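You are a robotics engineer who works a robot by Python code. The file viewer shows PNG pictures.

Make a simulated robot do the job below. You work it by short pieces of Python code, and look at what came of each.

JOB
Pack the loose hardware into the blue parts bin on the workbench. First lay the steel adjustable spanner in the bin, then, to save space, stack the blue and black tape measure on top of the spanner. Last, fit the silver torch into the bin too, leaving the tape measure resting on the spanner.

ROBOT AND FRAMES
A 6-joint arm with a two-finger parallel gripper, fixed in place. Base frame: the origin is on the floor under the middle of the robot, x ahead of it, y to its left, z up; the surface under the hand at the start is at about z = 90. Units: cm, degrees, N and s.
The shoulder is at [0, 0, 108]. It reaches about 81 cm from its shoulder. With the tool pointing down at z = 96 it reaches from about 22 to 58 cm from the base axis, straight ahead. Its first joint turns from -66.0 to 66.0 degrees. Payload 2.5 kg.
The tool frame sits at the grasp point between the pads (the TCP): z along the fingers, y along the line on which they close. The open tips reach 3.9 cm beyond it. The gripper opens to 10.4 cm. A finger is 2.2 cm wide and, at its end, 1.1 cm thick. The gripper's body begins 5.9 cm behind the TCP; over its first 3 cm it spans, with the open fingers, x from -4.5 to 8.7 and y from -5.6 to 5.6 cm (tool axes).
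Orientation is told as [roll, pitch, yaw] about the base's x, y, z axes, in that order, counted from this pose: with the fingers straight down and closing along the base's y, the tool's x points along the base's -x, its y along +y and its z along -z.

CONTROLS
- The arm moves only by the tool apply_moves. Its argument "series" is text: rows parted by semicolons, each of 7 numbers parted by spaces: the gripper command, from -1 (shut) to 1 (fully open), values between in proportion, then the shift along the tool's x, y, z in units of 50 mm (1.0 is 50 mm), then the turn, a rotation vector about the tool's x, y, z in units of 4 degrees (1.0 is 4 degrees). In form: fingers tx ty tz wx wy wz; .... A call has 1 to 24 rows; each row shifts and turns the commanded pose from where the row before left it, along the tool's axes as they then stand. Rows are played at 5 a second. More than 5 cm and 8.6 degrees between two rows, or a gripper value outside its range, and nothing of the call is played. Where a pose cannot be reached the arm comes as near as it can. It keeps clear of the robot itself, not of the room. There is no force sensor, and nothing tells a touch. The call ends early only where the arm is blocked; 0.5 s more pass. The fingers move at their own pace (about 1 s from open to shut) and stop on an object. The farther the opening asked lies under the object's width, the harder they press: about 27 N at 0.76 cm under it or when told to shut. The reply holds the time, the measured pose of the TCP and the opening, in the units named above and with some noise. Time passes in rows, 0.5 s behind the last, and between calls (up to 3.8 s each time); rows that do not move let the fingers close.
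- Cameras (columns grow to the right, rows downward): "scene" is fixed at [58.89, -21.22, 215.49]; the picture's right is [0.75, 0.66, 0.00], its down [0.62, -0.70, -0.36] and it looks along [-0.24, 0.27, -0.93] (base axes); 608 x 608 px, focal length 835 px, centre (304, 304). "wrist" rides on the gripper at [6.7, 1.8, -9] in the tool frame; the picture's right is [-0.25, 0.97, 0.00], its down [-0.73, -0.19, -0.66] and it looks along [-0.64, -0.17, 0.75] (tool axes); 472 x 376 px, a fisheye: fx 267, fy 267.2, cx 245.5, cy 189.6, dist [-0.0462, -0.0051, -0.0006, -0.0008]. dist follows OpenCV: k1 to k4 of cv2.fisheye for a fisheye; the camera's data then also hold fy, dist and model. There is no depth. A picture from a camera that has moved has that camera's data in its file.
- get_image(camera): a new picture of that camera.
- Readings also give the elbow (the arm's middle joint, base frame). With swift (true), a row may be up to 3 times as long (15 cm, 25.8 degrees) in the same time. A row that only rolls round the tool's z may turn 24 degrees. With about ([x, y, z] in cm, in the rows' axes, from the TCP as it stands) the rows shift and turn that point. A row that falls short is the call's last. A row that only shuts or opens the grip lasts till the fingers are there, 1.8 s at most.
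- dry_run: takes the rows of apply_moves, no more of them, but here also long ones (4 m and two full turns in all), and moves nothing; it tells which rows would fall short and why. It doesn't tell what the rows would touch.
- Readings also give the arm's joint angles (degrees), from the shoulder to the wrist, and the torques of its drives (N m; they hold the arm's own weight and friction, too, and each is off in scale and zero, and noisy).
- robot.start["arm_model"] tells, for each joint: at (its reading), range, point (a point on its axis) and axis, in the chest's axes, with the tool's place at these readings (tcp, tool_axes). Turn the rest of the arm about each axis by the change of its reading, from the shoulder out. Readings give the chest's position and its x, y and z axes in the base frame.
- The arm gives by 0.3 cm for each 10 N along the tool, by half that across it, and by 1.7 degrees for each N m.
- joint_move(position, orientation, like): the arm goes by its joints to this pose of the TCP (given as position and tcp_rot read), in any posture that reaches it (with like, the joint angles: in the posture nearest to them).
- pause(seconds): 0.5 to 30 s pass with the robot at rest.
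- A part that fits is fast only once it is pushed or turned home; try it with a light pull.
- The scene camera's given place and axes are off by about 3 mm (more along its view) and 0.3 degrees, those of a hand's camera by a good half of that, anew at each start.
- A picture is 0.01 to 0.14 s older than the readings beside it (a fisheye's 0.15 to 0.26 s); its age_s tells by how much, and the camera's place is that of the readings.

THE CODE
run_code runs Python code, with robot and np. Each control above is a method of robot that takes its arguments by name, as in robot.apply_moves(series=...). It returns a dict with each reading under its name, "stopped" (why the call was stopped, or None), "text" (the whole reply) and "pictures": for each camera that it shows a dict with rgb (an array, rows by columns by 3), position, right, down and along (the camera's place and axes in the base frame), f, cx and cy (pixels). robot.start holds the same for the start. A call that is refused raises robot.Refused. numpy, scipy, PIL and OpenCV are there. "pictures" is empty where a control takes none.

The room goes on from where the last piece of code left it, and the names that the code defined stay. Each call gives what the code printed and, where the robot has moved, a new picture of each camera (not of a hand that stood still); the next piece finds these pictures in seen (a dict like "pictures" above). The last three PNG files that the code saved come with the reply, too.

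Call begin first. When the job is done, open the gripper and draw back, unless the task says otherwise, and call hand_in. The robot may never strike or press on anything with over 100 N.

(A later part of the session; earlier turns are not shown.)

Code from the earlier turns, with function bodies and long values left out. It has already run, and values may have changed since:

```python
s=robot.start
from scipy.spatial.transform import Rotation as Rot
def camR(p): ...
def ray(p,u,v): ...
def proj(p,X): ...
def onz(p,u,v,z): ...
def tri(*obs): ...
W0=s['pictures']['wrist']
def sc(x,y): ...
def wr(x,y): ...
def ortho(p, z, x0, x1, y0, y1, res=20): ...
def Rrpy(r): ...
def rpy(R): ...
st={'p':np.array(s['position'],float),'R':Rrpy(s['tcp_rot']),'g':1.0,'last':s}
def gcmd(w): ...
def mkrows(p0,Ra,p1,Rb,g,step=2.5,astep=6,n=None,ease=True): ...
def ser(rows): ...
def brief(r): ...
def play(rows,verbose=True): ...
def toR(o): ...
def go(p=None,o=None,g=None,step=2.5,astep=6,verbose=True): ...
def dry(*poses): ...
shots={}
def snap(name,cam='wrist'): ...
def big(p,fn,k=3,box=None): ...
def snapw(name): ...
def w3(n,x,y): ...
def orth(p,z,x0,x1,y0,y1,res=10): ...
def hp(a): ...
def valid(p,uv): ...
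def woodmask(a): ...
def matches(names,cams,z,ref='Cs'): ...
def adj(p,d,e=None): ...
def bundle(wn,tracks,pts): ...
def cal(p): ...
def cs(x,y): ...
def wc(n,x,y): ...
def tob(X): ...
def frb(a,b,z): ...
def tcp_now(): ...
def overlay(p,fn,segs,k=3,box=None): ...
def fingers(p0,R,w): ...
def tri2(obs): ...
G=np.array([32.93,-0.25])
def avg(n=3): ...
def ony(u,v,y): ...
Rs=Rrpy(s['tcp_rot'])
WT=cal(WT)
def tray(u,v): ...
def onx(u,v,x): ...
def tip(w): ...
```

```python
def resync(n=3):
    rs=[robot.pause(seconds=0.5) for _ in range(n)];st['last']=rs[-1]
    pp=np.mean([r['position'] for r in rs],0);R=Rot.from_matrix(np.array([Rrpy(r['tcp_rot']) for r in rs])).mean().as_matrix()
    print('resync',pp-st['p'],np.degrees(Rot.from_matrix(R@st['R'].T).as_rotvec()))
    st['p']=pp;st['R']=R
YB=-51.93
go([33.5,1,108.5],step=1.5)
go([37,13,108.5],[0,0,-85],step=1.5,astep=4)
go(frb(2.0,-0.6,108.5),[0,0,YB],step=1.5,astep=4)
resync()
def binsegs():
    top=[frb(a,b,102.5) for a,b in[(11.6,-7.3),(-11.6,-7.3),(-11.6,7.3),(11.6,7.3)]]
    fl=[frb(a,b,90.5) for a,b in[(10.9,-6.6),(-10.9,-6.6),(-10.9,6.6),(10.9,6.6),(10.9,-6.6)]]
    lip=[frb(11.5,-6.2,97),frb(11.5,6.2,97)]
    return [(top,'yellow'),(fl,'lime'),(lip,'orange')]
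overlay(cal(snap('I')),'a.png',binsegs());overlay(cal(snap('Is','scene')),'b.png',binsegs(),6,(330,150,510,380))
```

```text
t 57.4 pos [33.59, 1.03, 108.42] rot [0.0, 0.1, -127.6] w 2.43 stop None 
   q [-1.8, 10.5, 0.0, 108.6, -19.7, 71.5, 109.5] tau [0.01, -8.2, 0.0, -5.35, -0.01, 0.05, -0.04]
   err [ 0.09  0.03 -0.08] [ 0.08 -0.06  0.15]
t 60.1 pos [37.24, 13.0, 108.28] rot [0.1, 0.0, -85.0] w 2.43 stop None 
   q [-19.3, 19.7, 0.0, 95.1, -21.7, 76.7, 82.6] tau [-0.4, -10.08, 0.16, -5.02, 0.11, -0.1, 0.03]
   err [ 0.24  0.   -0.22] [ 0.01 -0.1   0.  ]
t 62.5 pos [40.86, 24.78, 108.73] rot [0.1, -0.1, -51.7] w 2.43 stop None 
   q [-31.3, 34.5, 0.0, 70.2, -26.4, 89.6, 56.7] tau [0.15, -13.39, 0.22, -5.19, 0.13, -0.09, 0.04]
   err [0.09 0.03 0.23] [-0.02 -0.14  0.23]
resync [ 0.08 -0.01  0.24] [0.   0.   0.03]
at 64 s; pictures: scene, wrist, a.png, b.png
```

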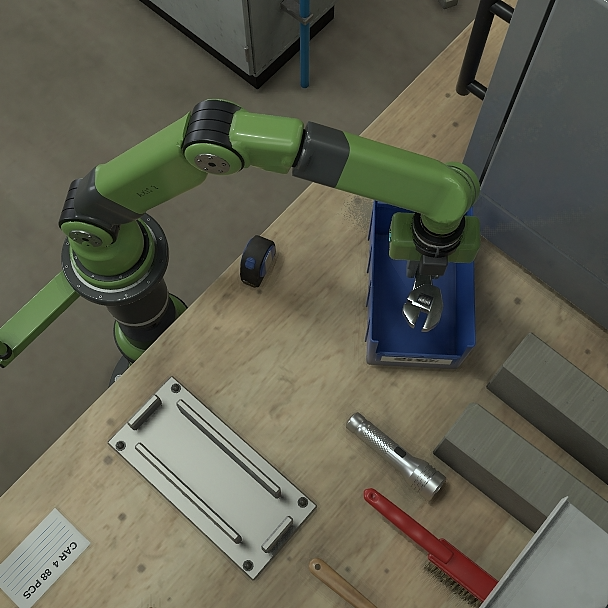

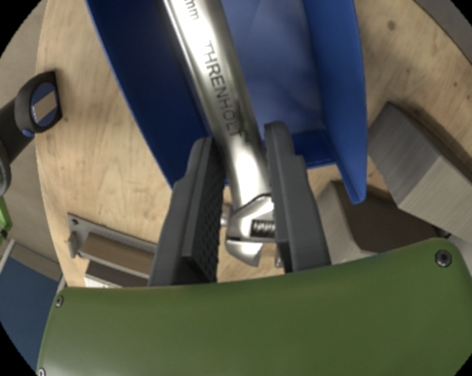

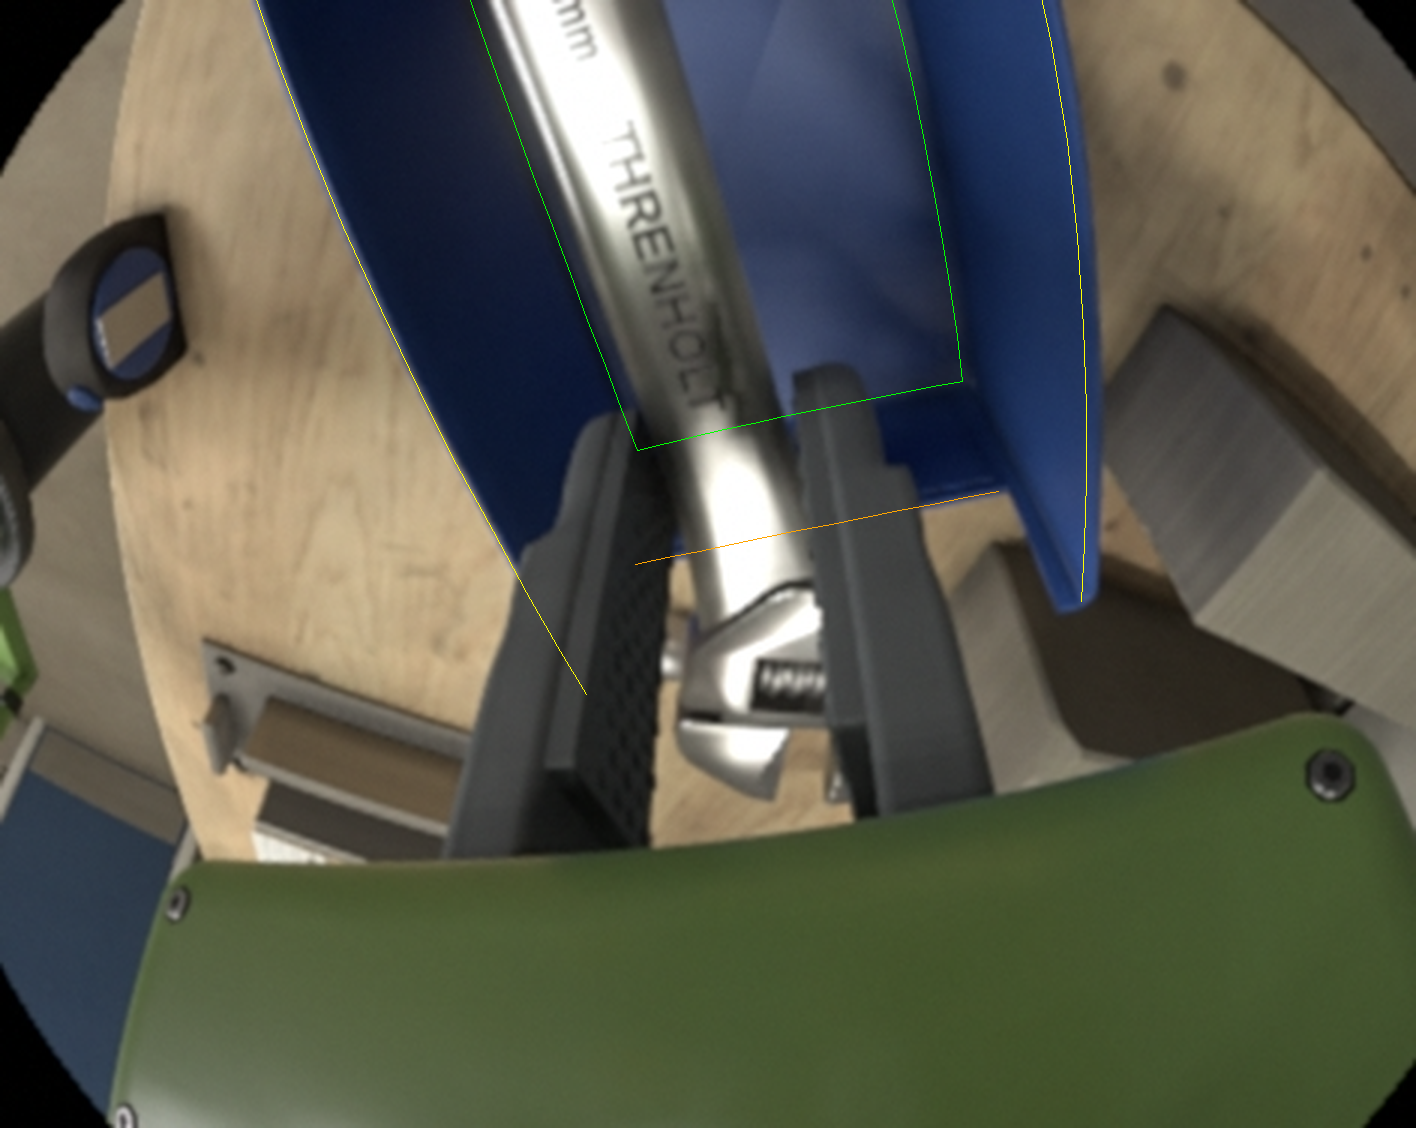

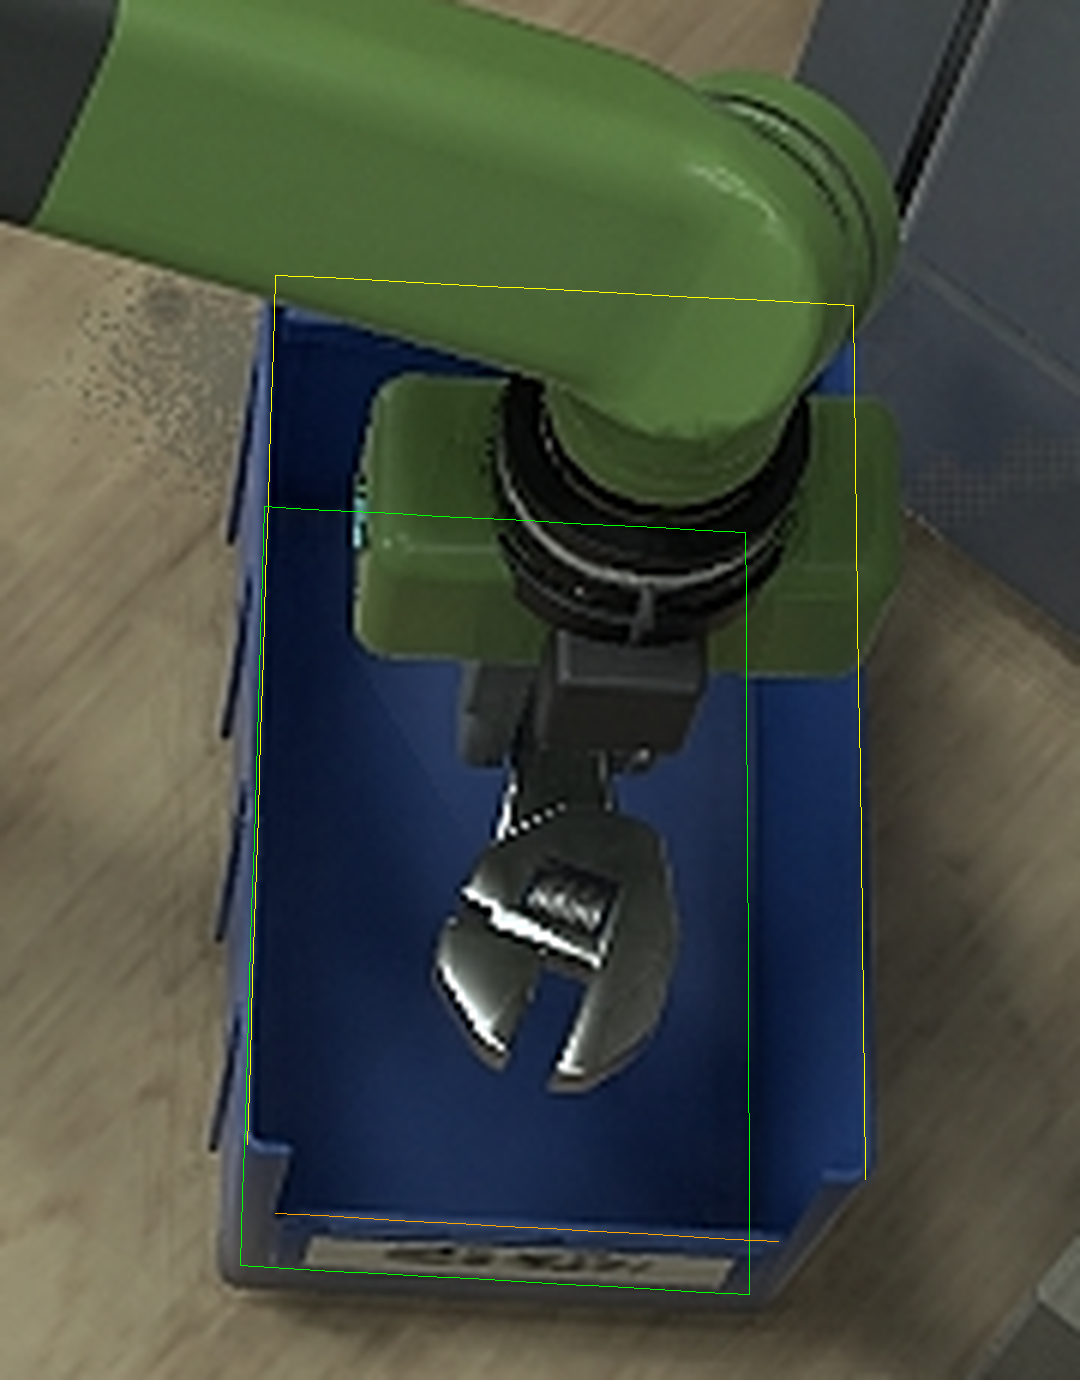

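```python
OB=[-6,0,YB]
go(frb(2.2,-1.4,106),OB,step=1.0)
go(frb(2.2,-1.4,101.2),step=0.8)
go(frb(1.25,-1.4,100.6),step=0.5)
pp,t0=avg();print(tob(pp),t0)
overlay(cal(snap('J')),'a.png',binsegs());overlay(cal(snap('Js','scene')),'b.png',binsegs(),6,(330,150,510,380))
```

```text
t 65.2 pos [40.31, 24.0, 105.76] rot [-5.9, 0.2, -51.9] w 2.43 stop None 
   q [-31.0, 38.1, 0.0, 70.1, -28.2, 92.7, 55.3] tau [0.5, -13.52, 0.18, -5.08, 0.09, 0.02, 0.01]
   err [ 0.05 -0.1  -0.24] [0.22 0.04 0.03]
t 67.0 pos [40.22, 24.19, 100.81] rot [-5.8, 0.2, -51.9] w 2.43 stop None 
   q [-31.2, 40.9, 0.0, 75.6, -24.1, 82.1, 59.8] tau [-0.07, -13.78, 0.06, -4.53, 0.05, 0.03, 0.0]
   err [-0.04  0.09 -0.39] [ 0.28 -0.03  0.03]
t 68.1 pos [39.66, 24.83, 100.27] rot [-5.8, 0.2, -51.9] w 2.43 stop None 
   q [-32.2, 41.2, 0.0, 76.3, -23.6, 80.9, 61.2] tau [0.14, -13.96, 0.03, -4.57, 0.13, 0.03, 0.01]
   err [-0.02 -0.02 -0.33] [ 0.28 -0.03  0.03]
[  1.26  -1.43 100.3 ] [  0.23 -13.29   0.01  -4.95   0.02   0.11   0.  ]
at 70 s; pictures: scene, wrist, a.png, b.png
```

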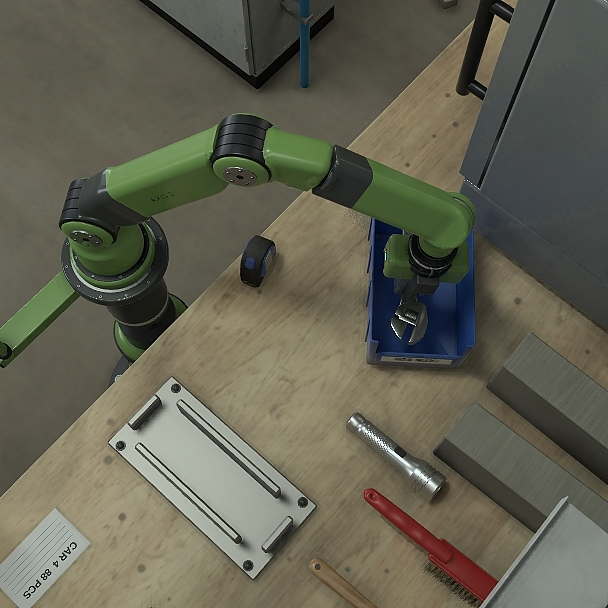

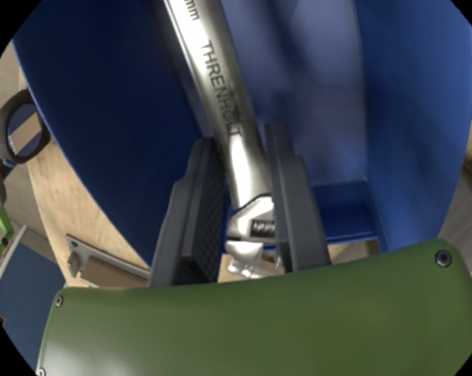

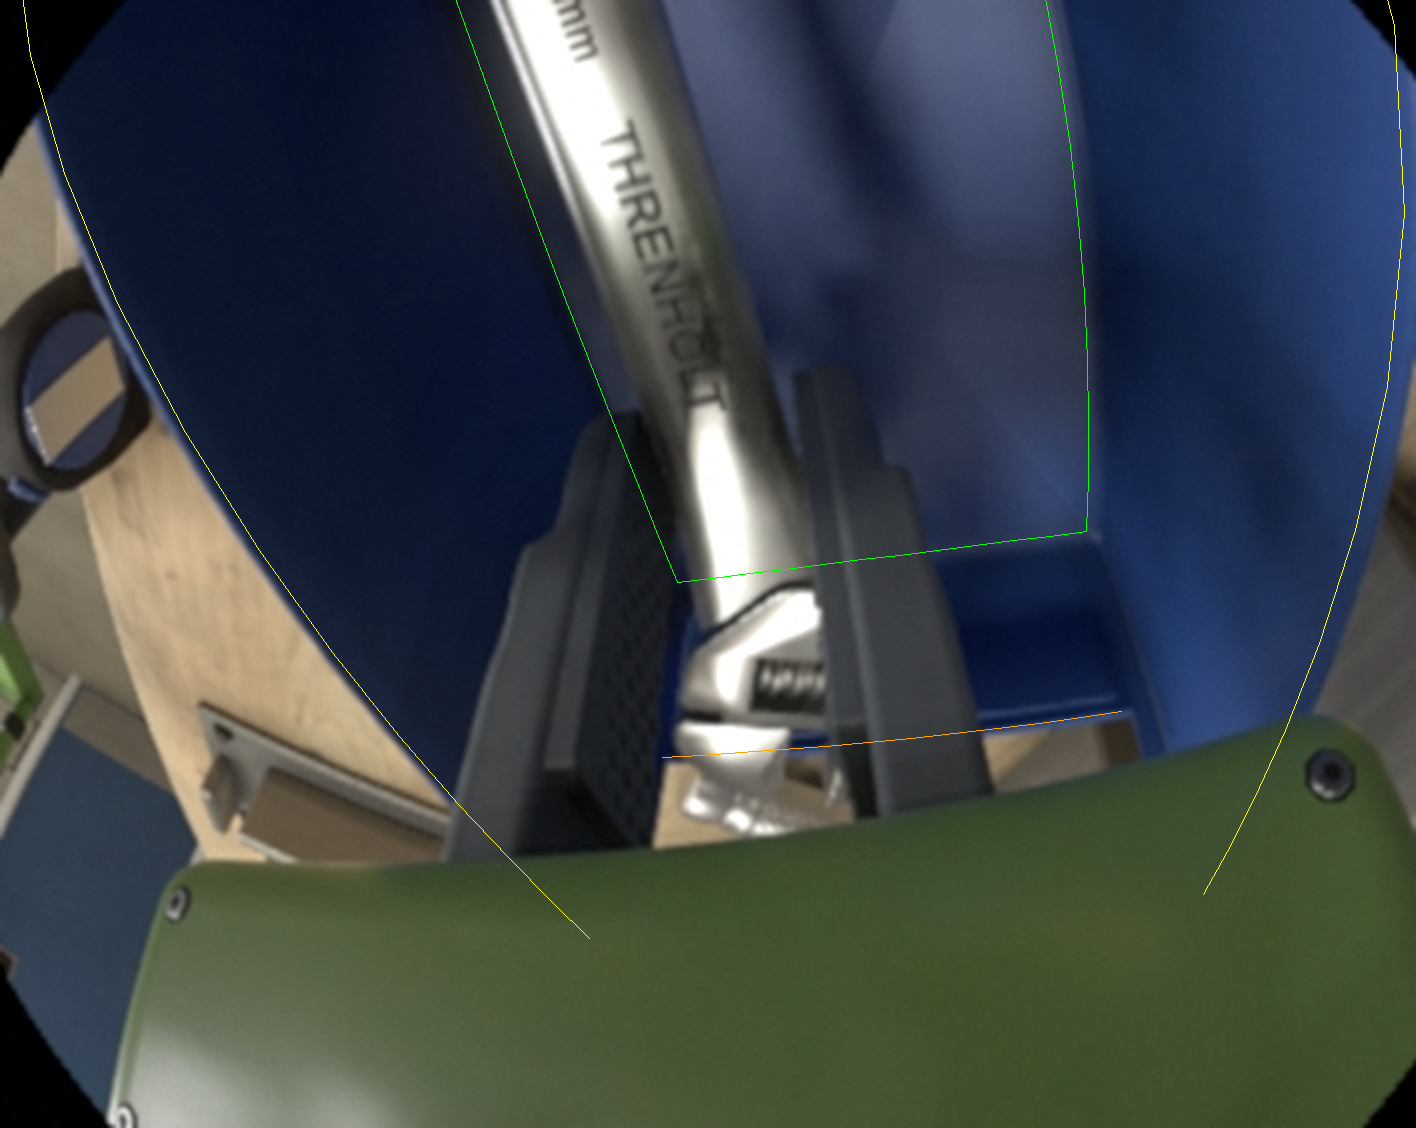

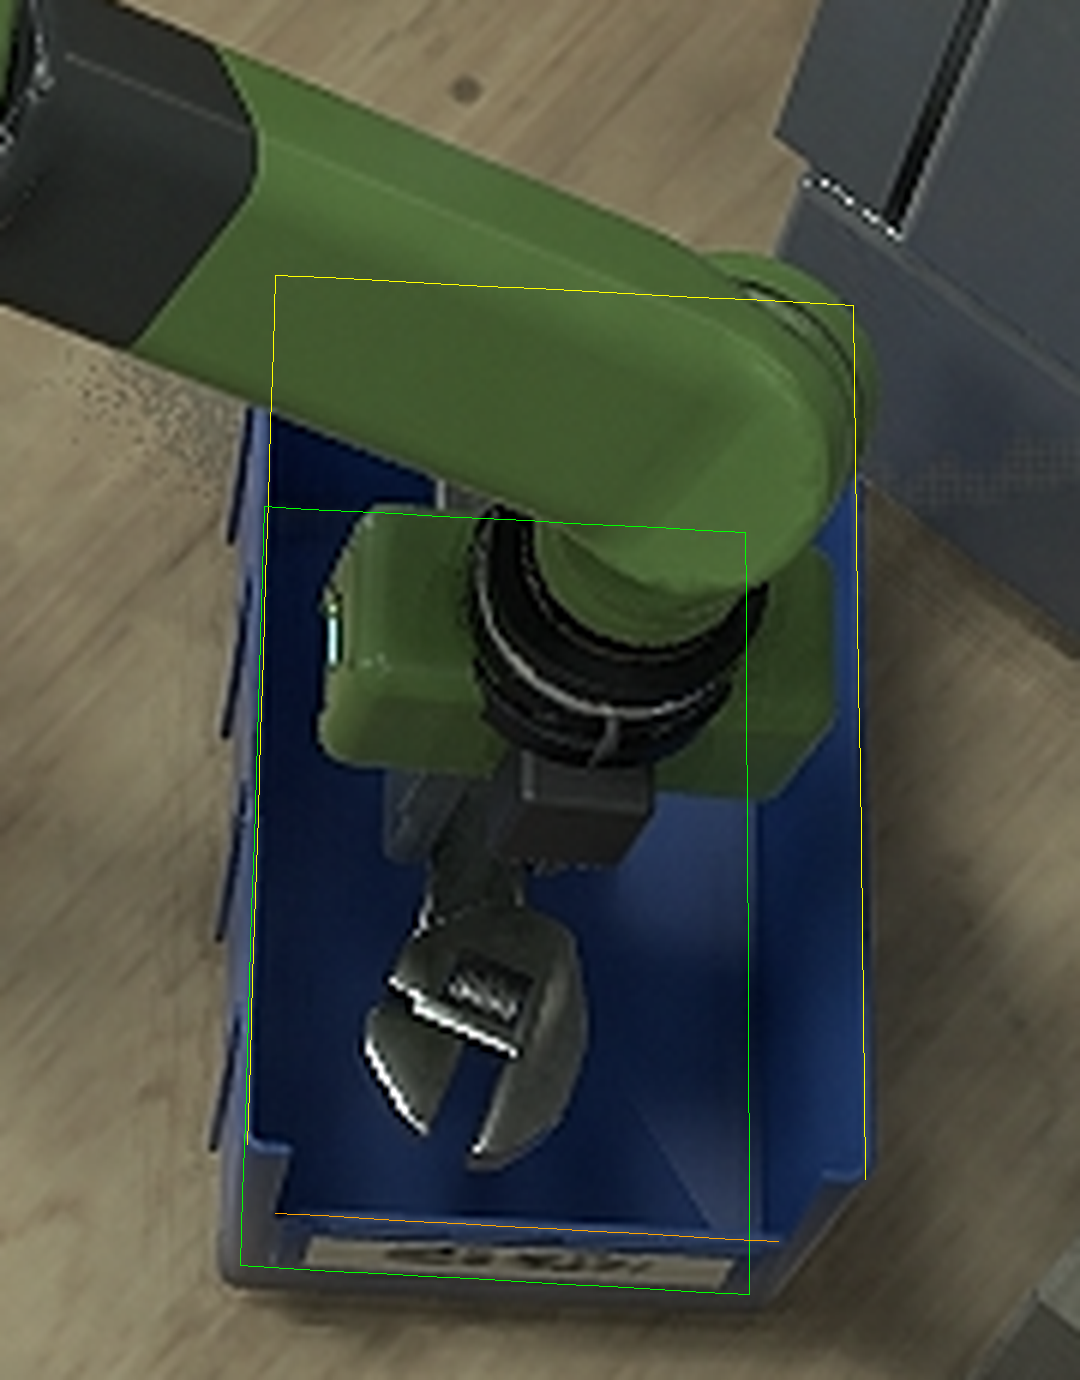

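```python
st['p']=st['p']-np.array([0.06,0,0.26])
def descend(a,b,zs,thr=0.55,n=2,f=frb):
    pp,tp=avg(n);hist=[tp]
    for z in zs:
        go(f(a,b,z),step=0.5,verbose=False);pp,t=avg(n)
        print(round(z,2),tob(pp),t,st['last']['grip_width'])
        ref=np.mean(hist[-2:],0)
        if t[1]-ref[1]>thr: print('touch');return z
        hist.append(t)
descend(1.3,-1.4,[99.3,98.5,97.5,96.5,95.5,94.6])
overlay(cal(snap('K')),'a.png',binsegs());overlay(cal(snap('Ks','scene')),'b.png',binsegs(),6,(330,150,510,380))
```

```text
99.3 [ 1.27 -1.26 99.26] [  0.04 -13.54   0.03  -5.08   0.02   0.15   0.01] 2.43
98.5 [ 1.39 -1.31 98.53] [  0.13 -13.66   0.2   -4.95   0.01   0.12  -0.04] 2.43
97.5 [ 1.36 -1.29 97.47] [  0.17 -13.56   0.07  -5.03   0.04   0.12  -0.03] 2.43
96.5 [ 1.42 -1.33 96.48] [  0.29 -13.74   0.1   -4.85   0.04   0.12  -0.02] 2.43
95.5 [ 1.28 -1.27 95.68] [  0.24 -13.79   0.11  -4.71   0.03   0.14   0.01] 2.43
94.6 [ 1.3  -1.17 94.53] [  0.09 -13.88   0.17  -4.56   0.02   0.14  -0.04] 2.43
at 82 s; pictures: scene, wrist, a.png, b.png
```

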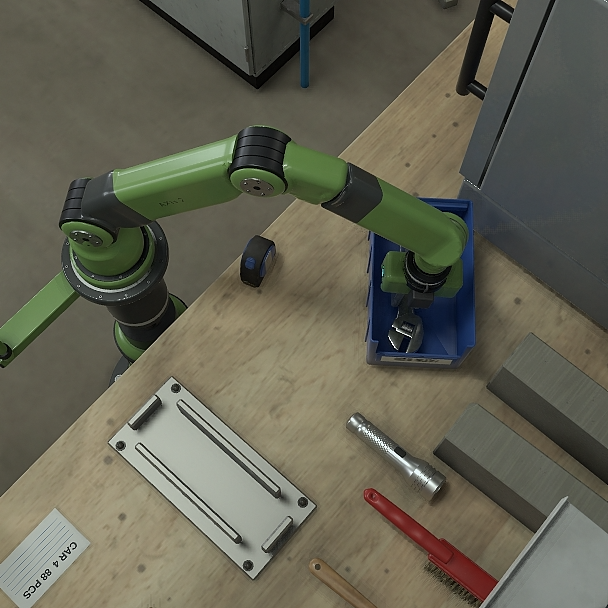

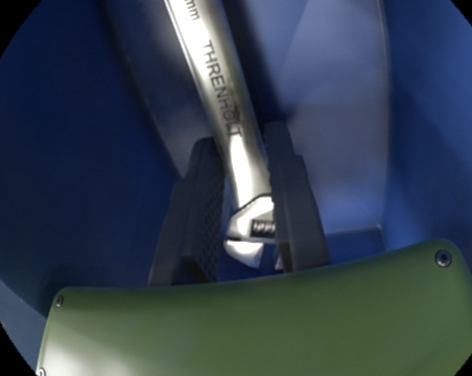

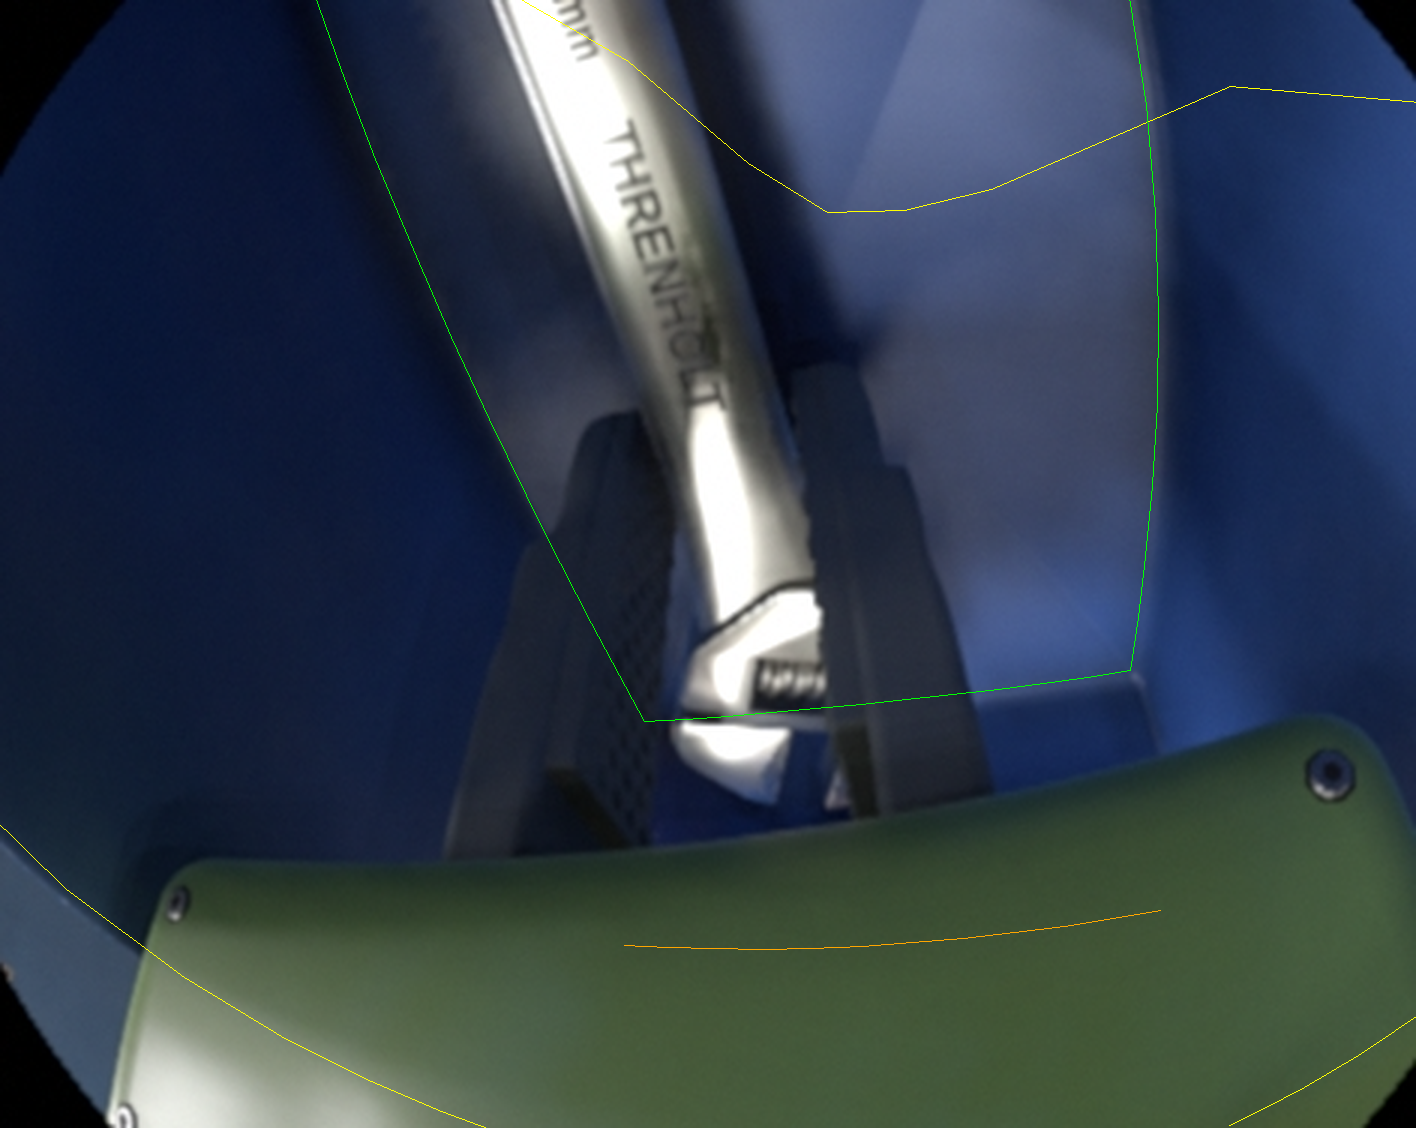

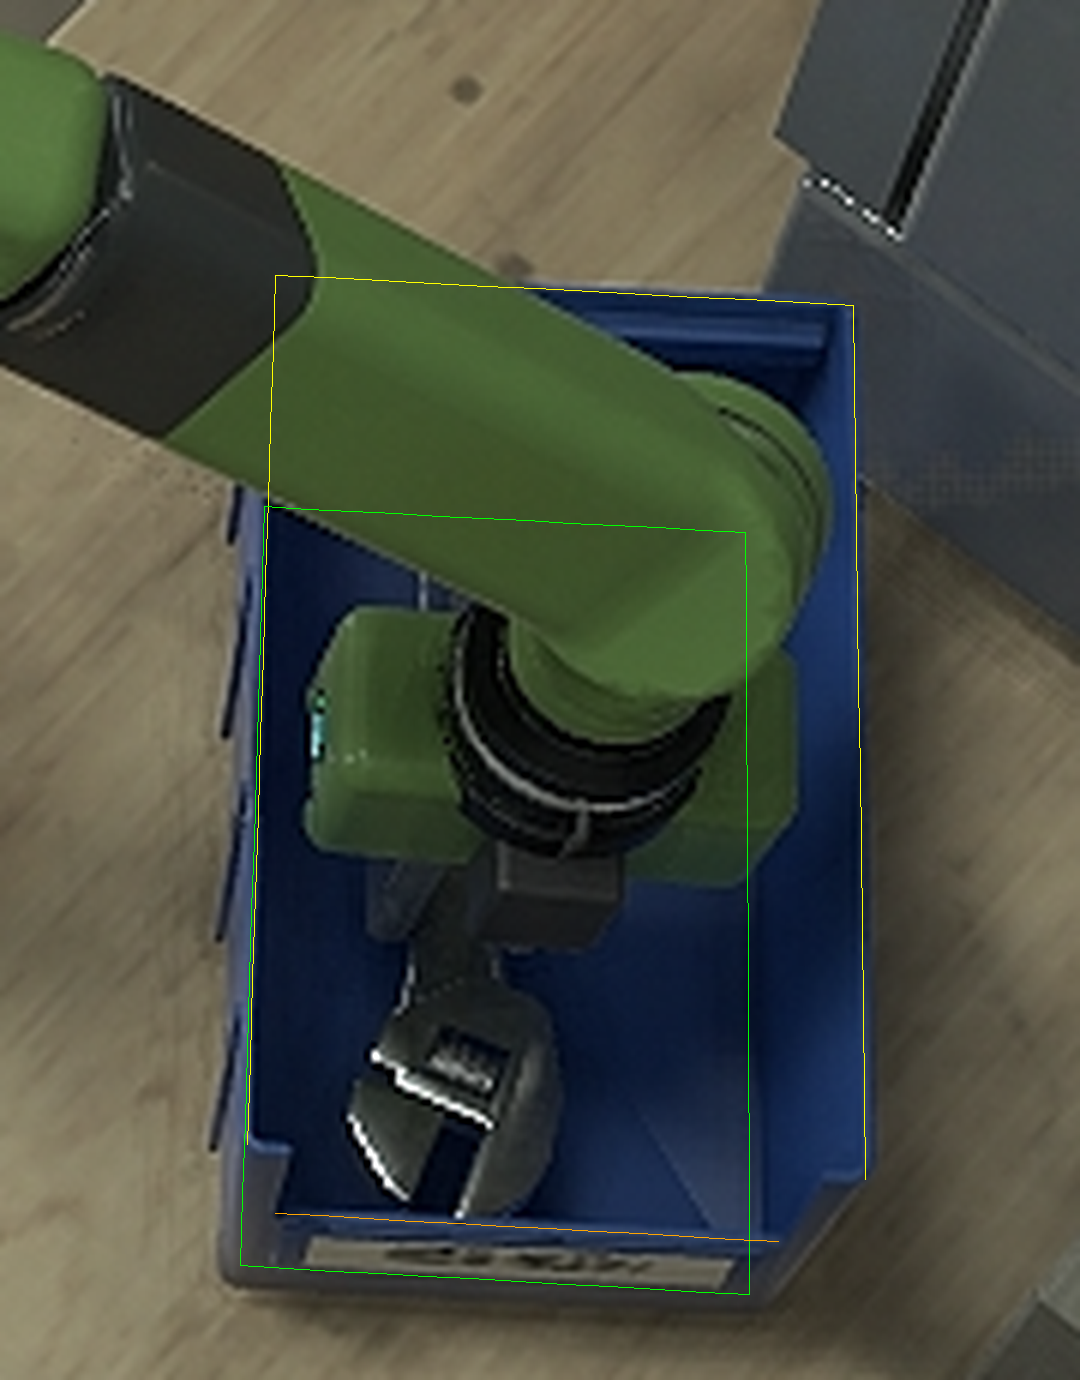

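```python
go(frb(1.3,-1.8,94.0),step=0.4)
zt=descend(1.3,-1.8,[93.7,93.45,93.25,93.1,92.95,92.8,92.65],thr=0.5,n=3)
big(snap('L'),'a.png')
```

```text
t 82.2 pos [39.49, 24.57, 94.02] rot [-5.8, 0.2, -51.9] w 2.43 stop None 
   q [-32.1, 45.8, 0.0, 81.7, -19.2, 68.4, 65.5] tau [0.24, -13.98, 0.18, -4.37, 0.1, 0.05, 0.01]
   err [0.1  0.01 0.02] [ 0.28 -0.03  0.03]
93.7 [ 1.25 -1.76 93.74] [  0.07 -13.79   0.14  -4.53   0.03   0.14   0.01] 2.43
93.45 [ 1.29 -1.66 93.51] [  0.1  -13.7    0.07  -4.44   0.03   0.12  -0.01] 2.43
93.25 [ 1.38 -1.79 93.2 ] [  0.07 -13.57   0.03  -4.45   0.01   0.11  -0.01] 2.43
93.1 [ 1.24 -1.61 93.08] [ -0.04 -12.8   -0.04  -4.05   0.09   0.15  -0.02] 2.43
touch
at 92 s; pictures: scene, wrist, a.png
```

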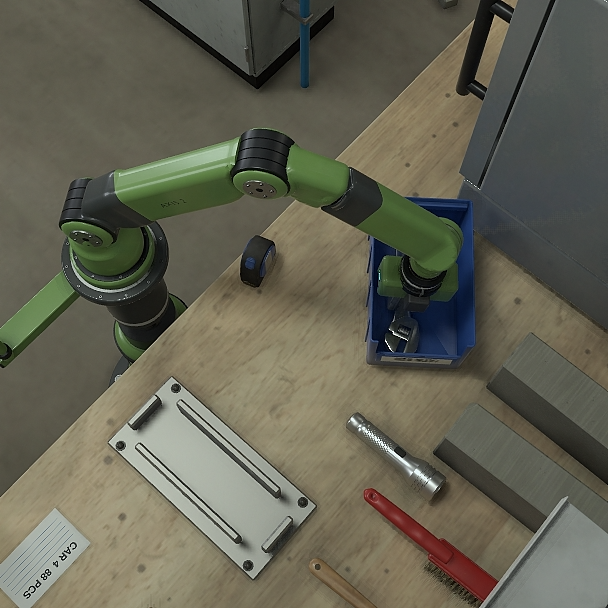

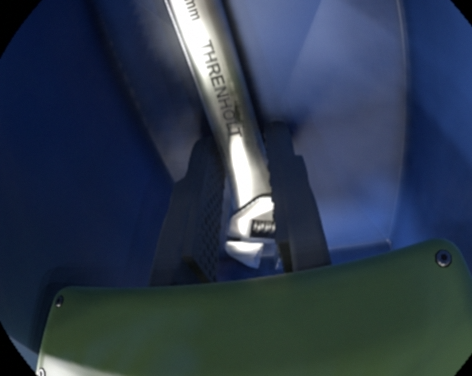

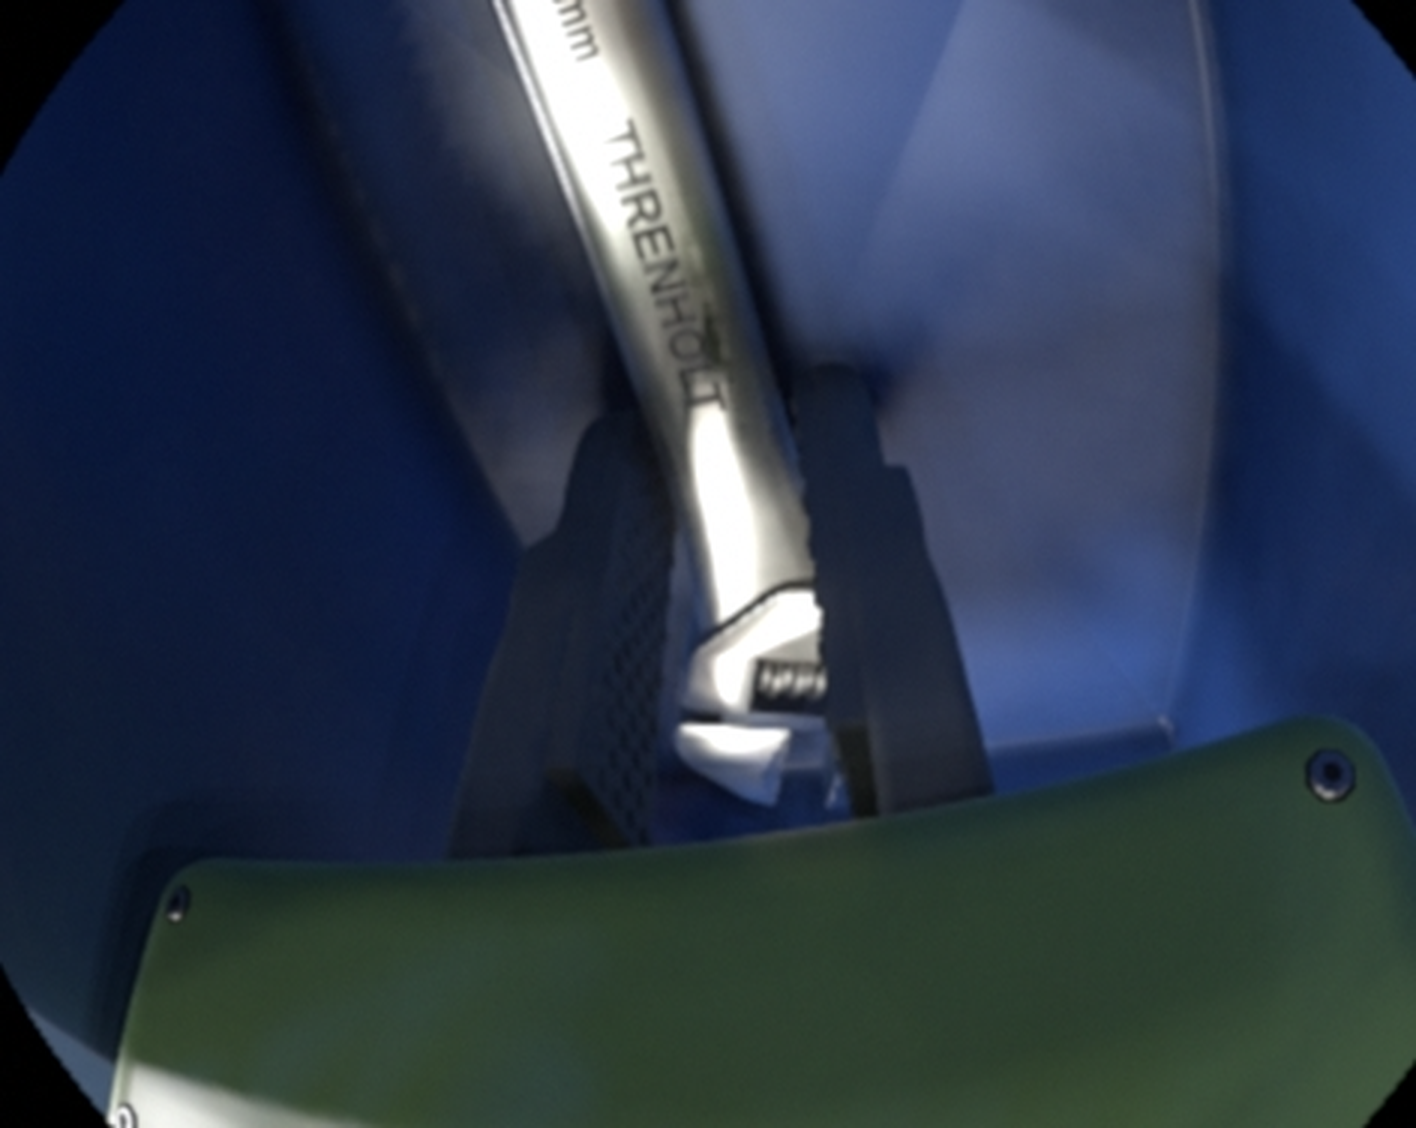

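```python
go(frb(1.3,-1.8,93.17),g=gcmd(2.8));print(avg(1))
go(frb(1.3,-1.8,93.5),g=gcmd(3.4),step=0.3);print(avg(1));big(snap('M'),'a.png')
go(frb(1.3,-1.6,96),step=0.6)
go(frb(1.3,-1.0,104),step=1.5)
go(frb(0,-1,108),[0,0,YB],g=1,step=1.5)
snapw('N');big(shots['N'],'b.png')
go(frb(-5,-1,112));snapw('O');big(shots['O'],'c.png')
```

```text
t 92.5 pos [39.5, 24.74, 93.13] rot [-5.7, 0.2, -51.8] w 2.72 stop None 
   q [-32.1, 46.7, 0.0, 82.0, -18.8, 66.9, 66.1] tau [0.11, -11.43, 0.16, -4.18, -0.01, 0.1, -0.04]
   err [ 0.11  0.18 -0.04] [ 0.34 -0.11  0.13]
(array([39.5 , 24.74, 93.13]), array([  0.2 , -11.59,   0.11,  -3.54,   0.03,  -0.04,  -0.02]))
t 93.9 pos [39.48, 24.64, 93.41] rot [-5.7, 0.2, -51.8] w 3.44 stop None 
   q [-32.1, 46.3, 0.0, 82.2, -18.8, 67.1, 66.0] tau [0.24, -12.18, 0.33, -4.07, 0.04, 0.1, -0.04]
   err [ 0.09  0.08 -0.09] [ 0.34 -0.11  0.13]
(array([39.48, 24.64, 93.41]), array([  0.22, -12.12,   0.05,  -3.95,   0.01,   0.09,  -0.01]))
t 96.1 pos [39.82, 24.7, 95.93] rot [-5.7, 0.2, -51.8] w 3.44 stop None 
   q [-32.1, 44.2, 0.0, 80.3, -20.4, 72.0, 64.3] tau [0.51, -11.9, 0.08, -4.24, -0.05, 0.18, -0.08]
   err [ 0.27  0.01 -0.07] [ 0.34 -0.11  0.13]
t 97.9 pos [40.09, 25.31, 104.09] rot [-5.7, 0.1, -51.8] w 3.44 stop None 
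   q [-32.4, 39.6, 0.0, 70.7, -26.9, 89.8, 57.9] tau [0.27, -11.49, 0.2, -4.15, 0.09, -0.01, -0.04]
   err [0.07 0.25 0.09] [ 0.26 -0.17  0.13]
t 99.1 pos [39.29, 26.21, 107.96] rot [0.1, -0.1, -52.0] w 10.39 stop None 
   q [-33.6, 33.5, 0.0, 73.2, -25.4, 87.0, 60.1] tau [0.27, -11.6, 0.02, -4.43, 0.14, -0.1, 0.03]
   err [ 0.07  0.13 -0.04] [-0.02 -0.14 -0.07]
t 100.8 pos [36.28, 30.06, 111.96] rot [0.1, -0.1, -52.0] w 10.39 stop None 
   q [-39.7, 32.1, 0.0, 67.2, -29.3, 96.6, 62.2] tau [0.43, -10.61, 0.22, -4.9, 0.05, 0.11, -0.07]
   err [ 0.14  0.04 -0.04] [-0.02 -0.14 -0.07]
at 101 s; pictures: scene, wrist, a.png, b.png, c.png
```

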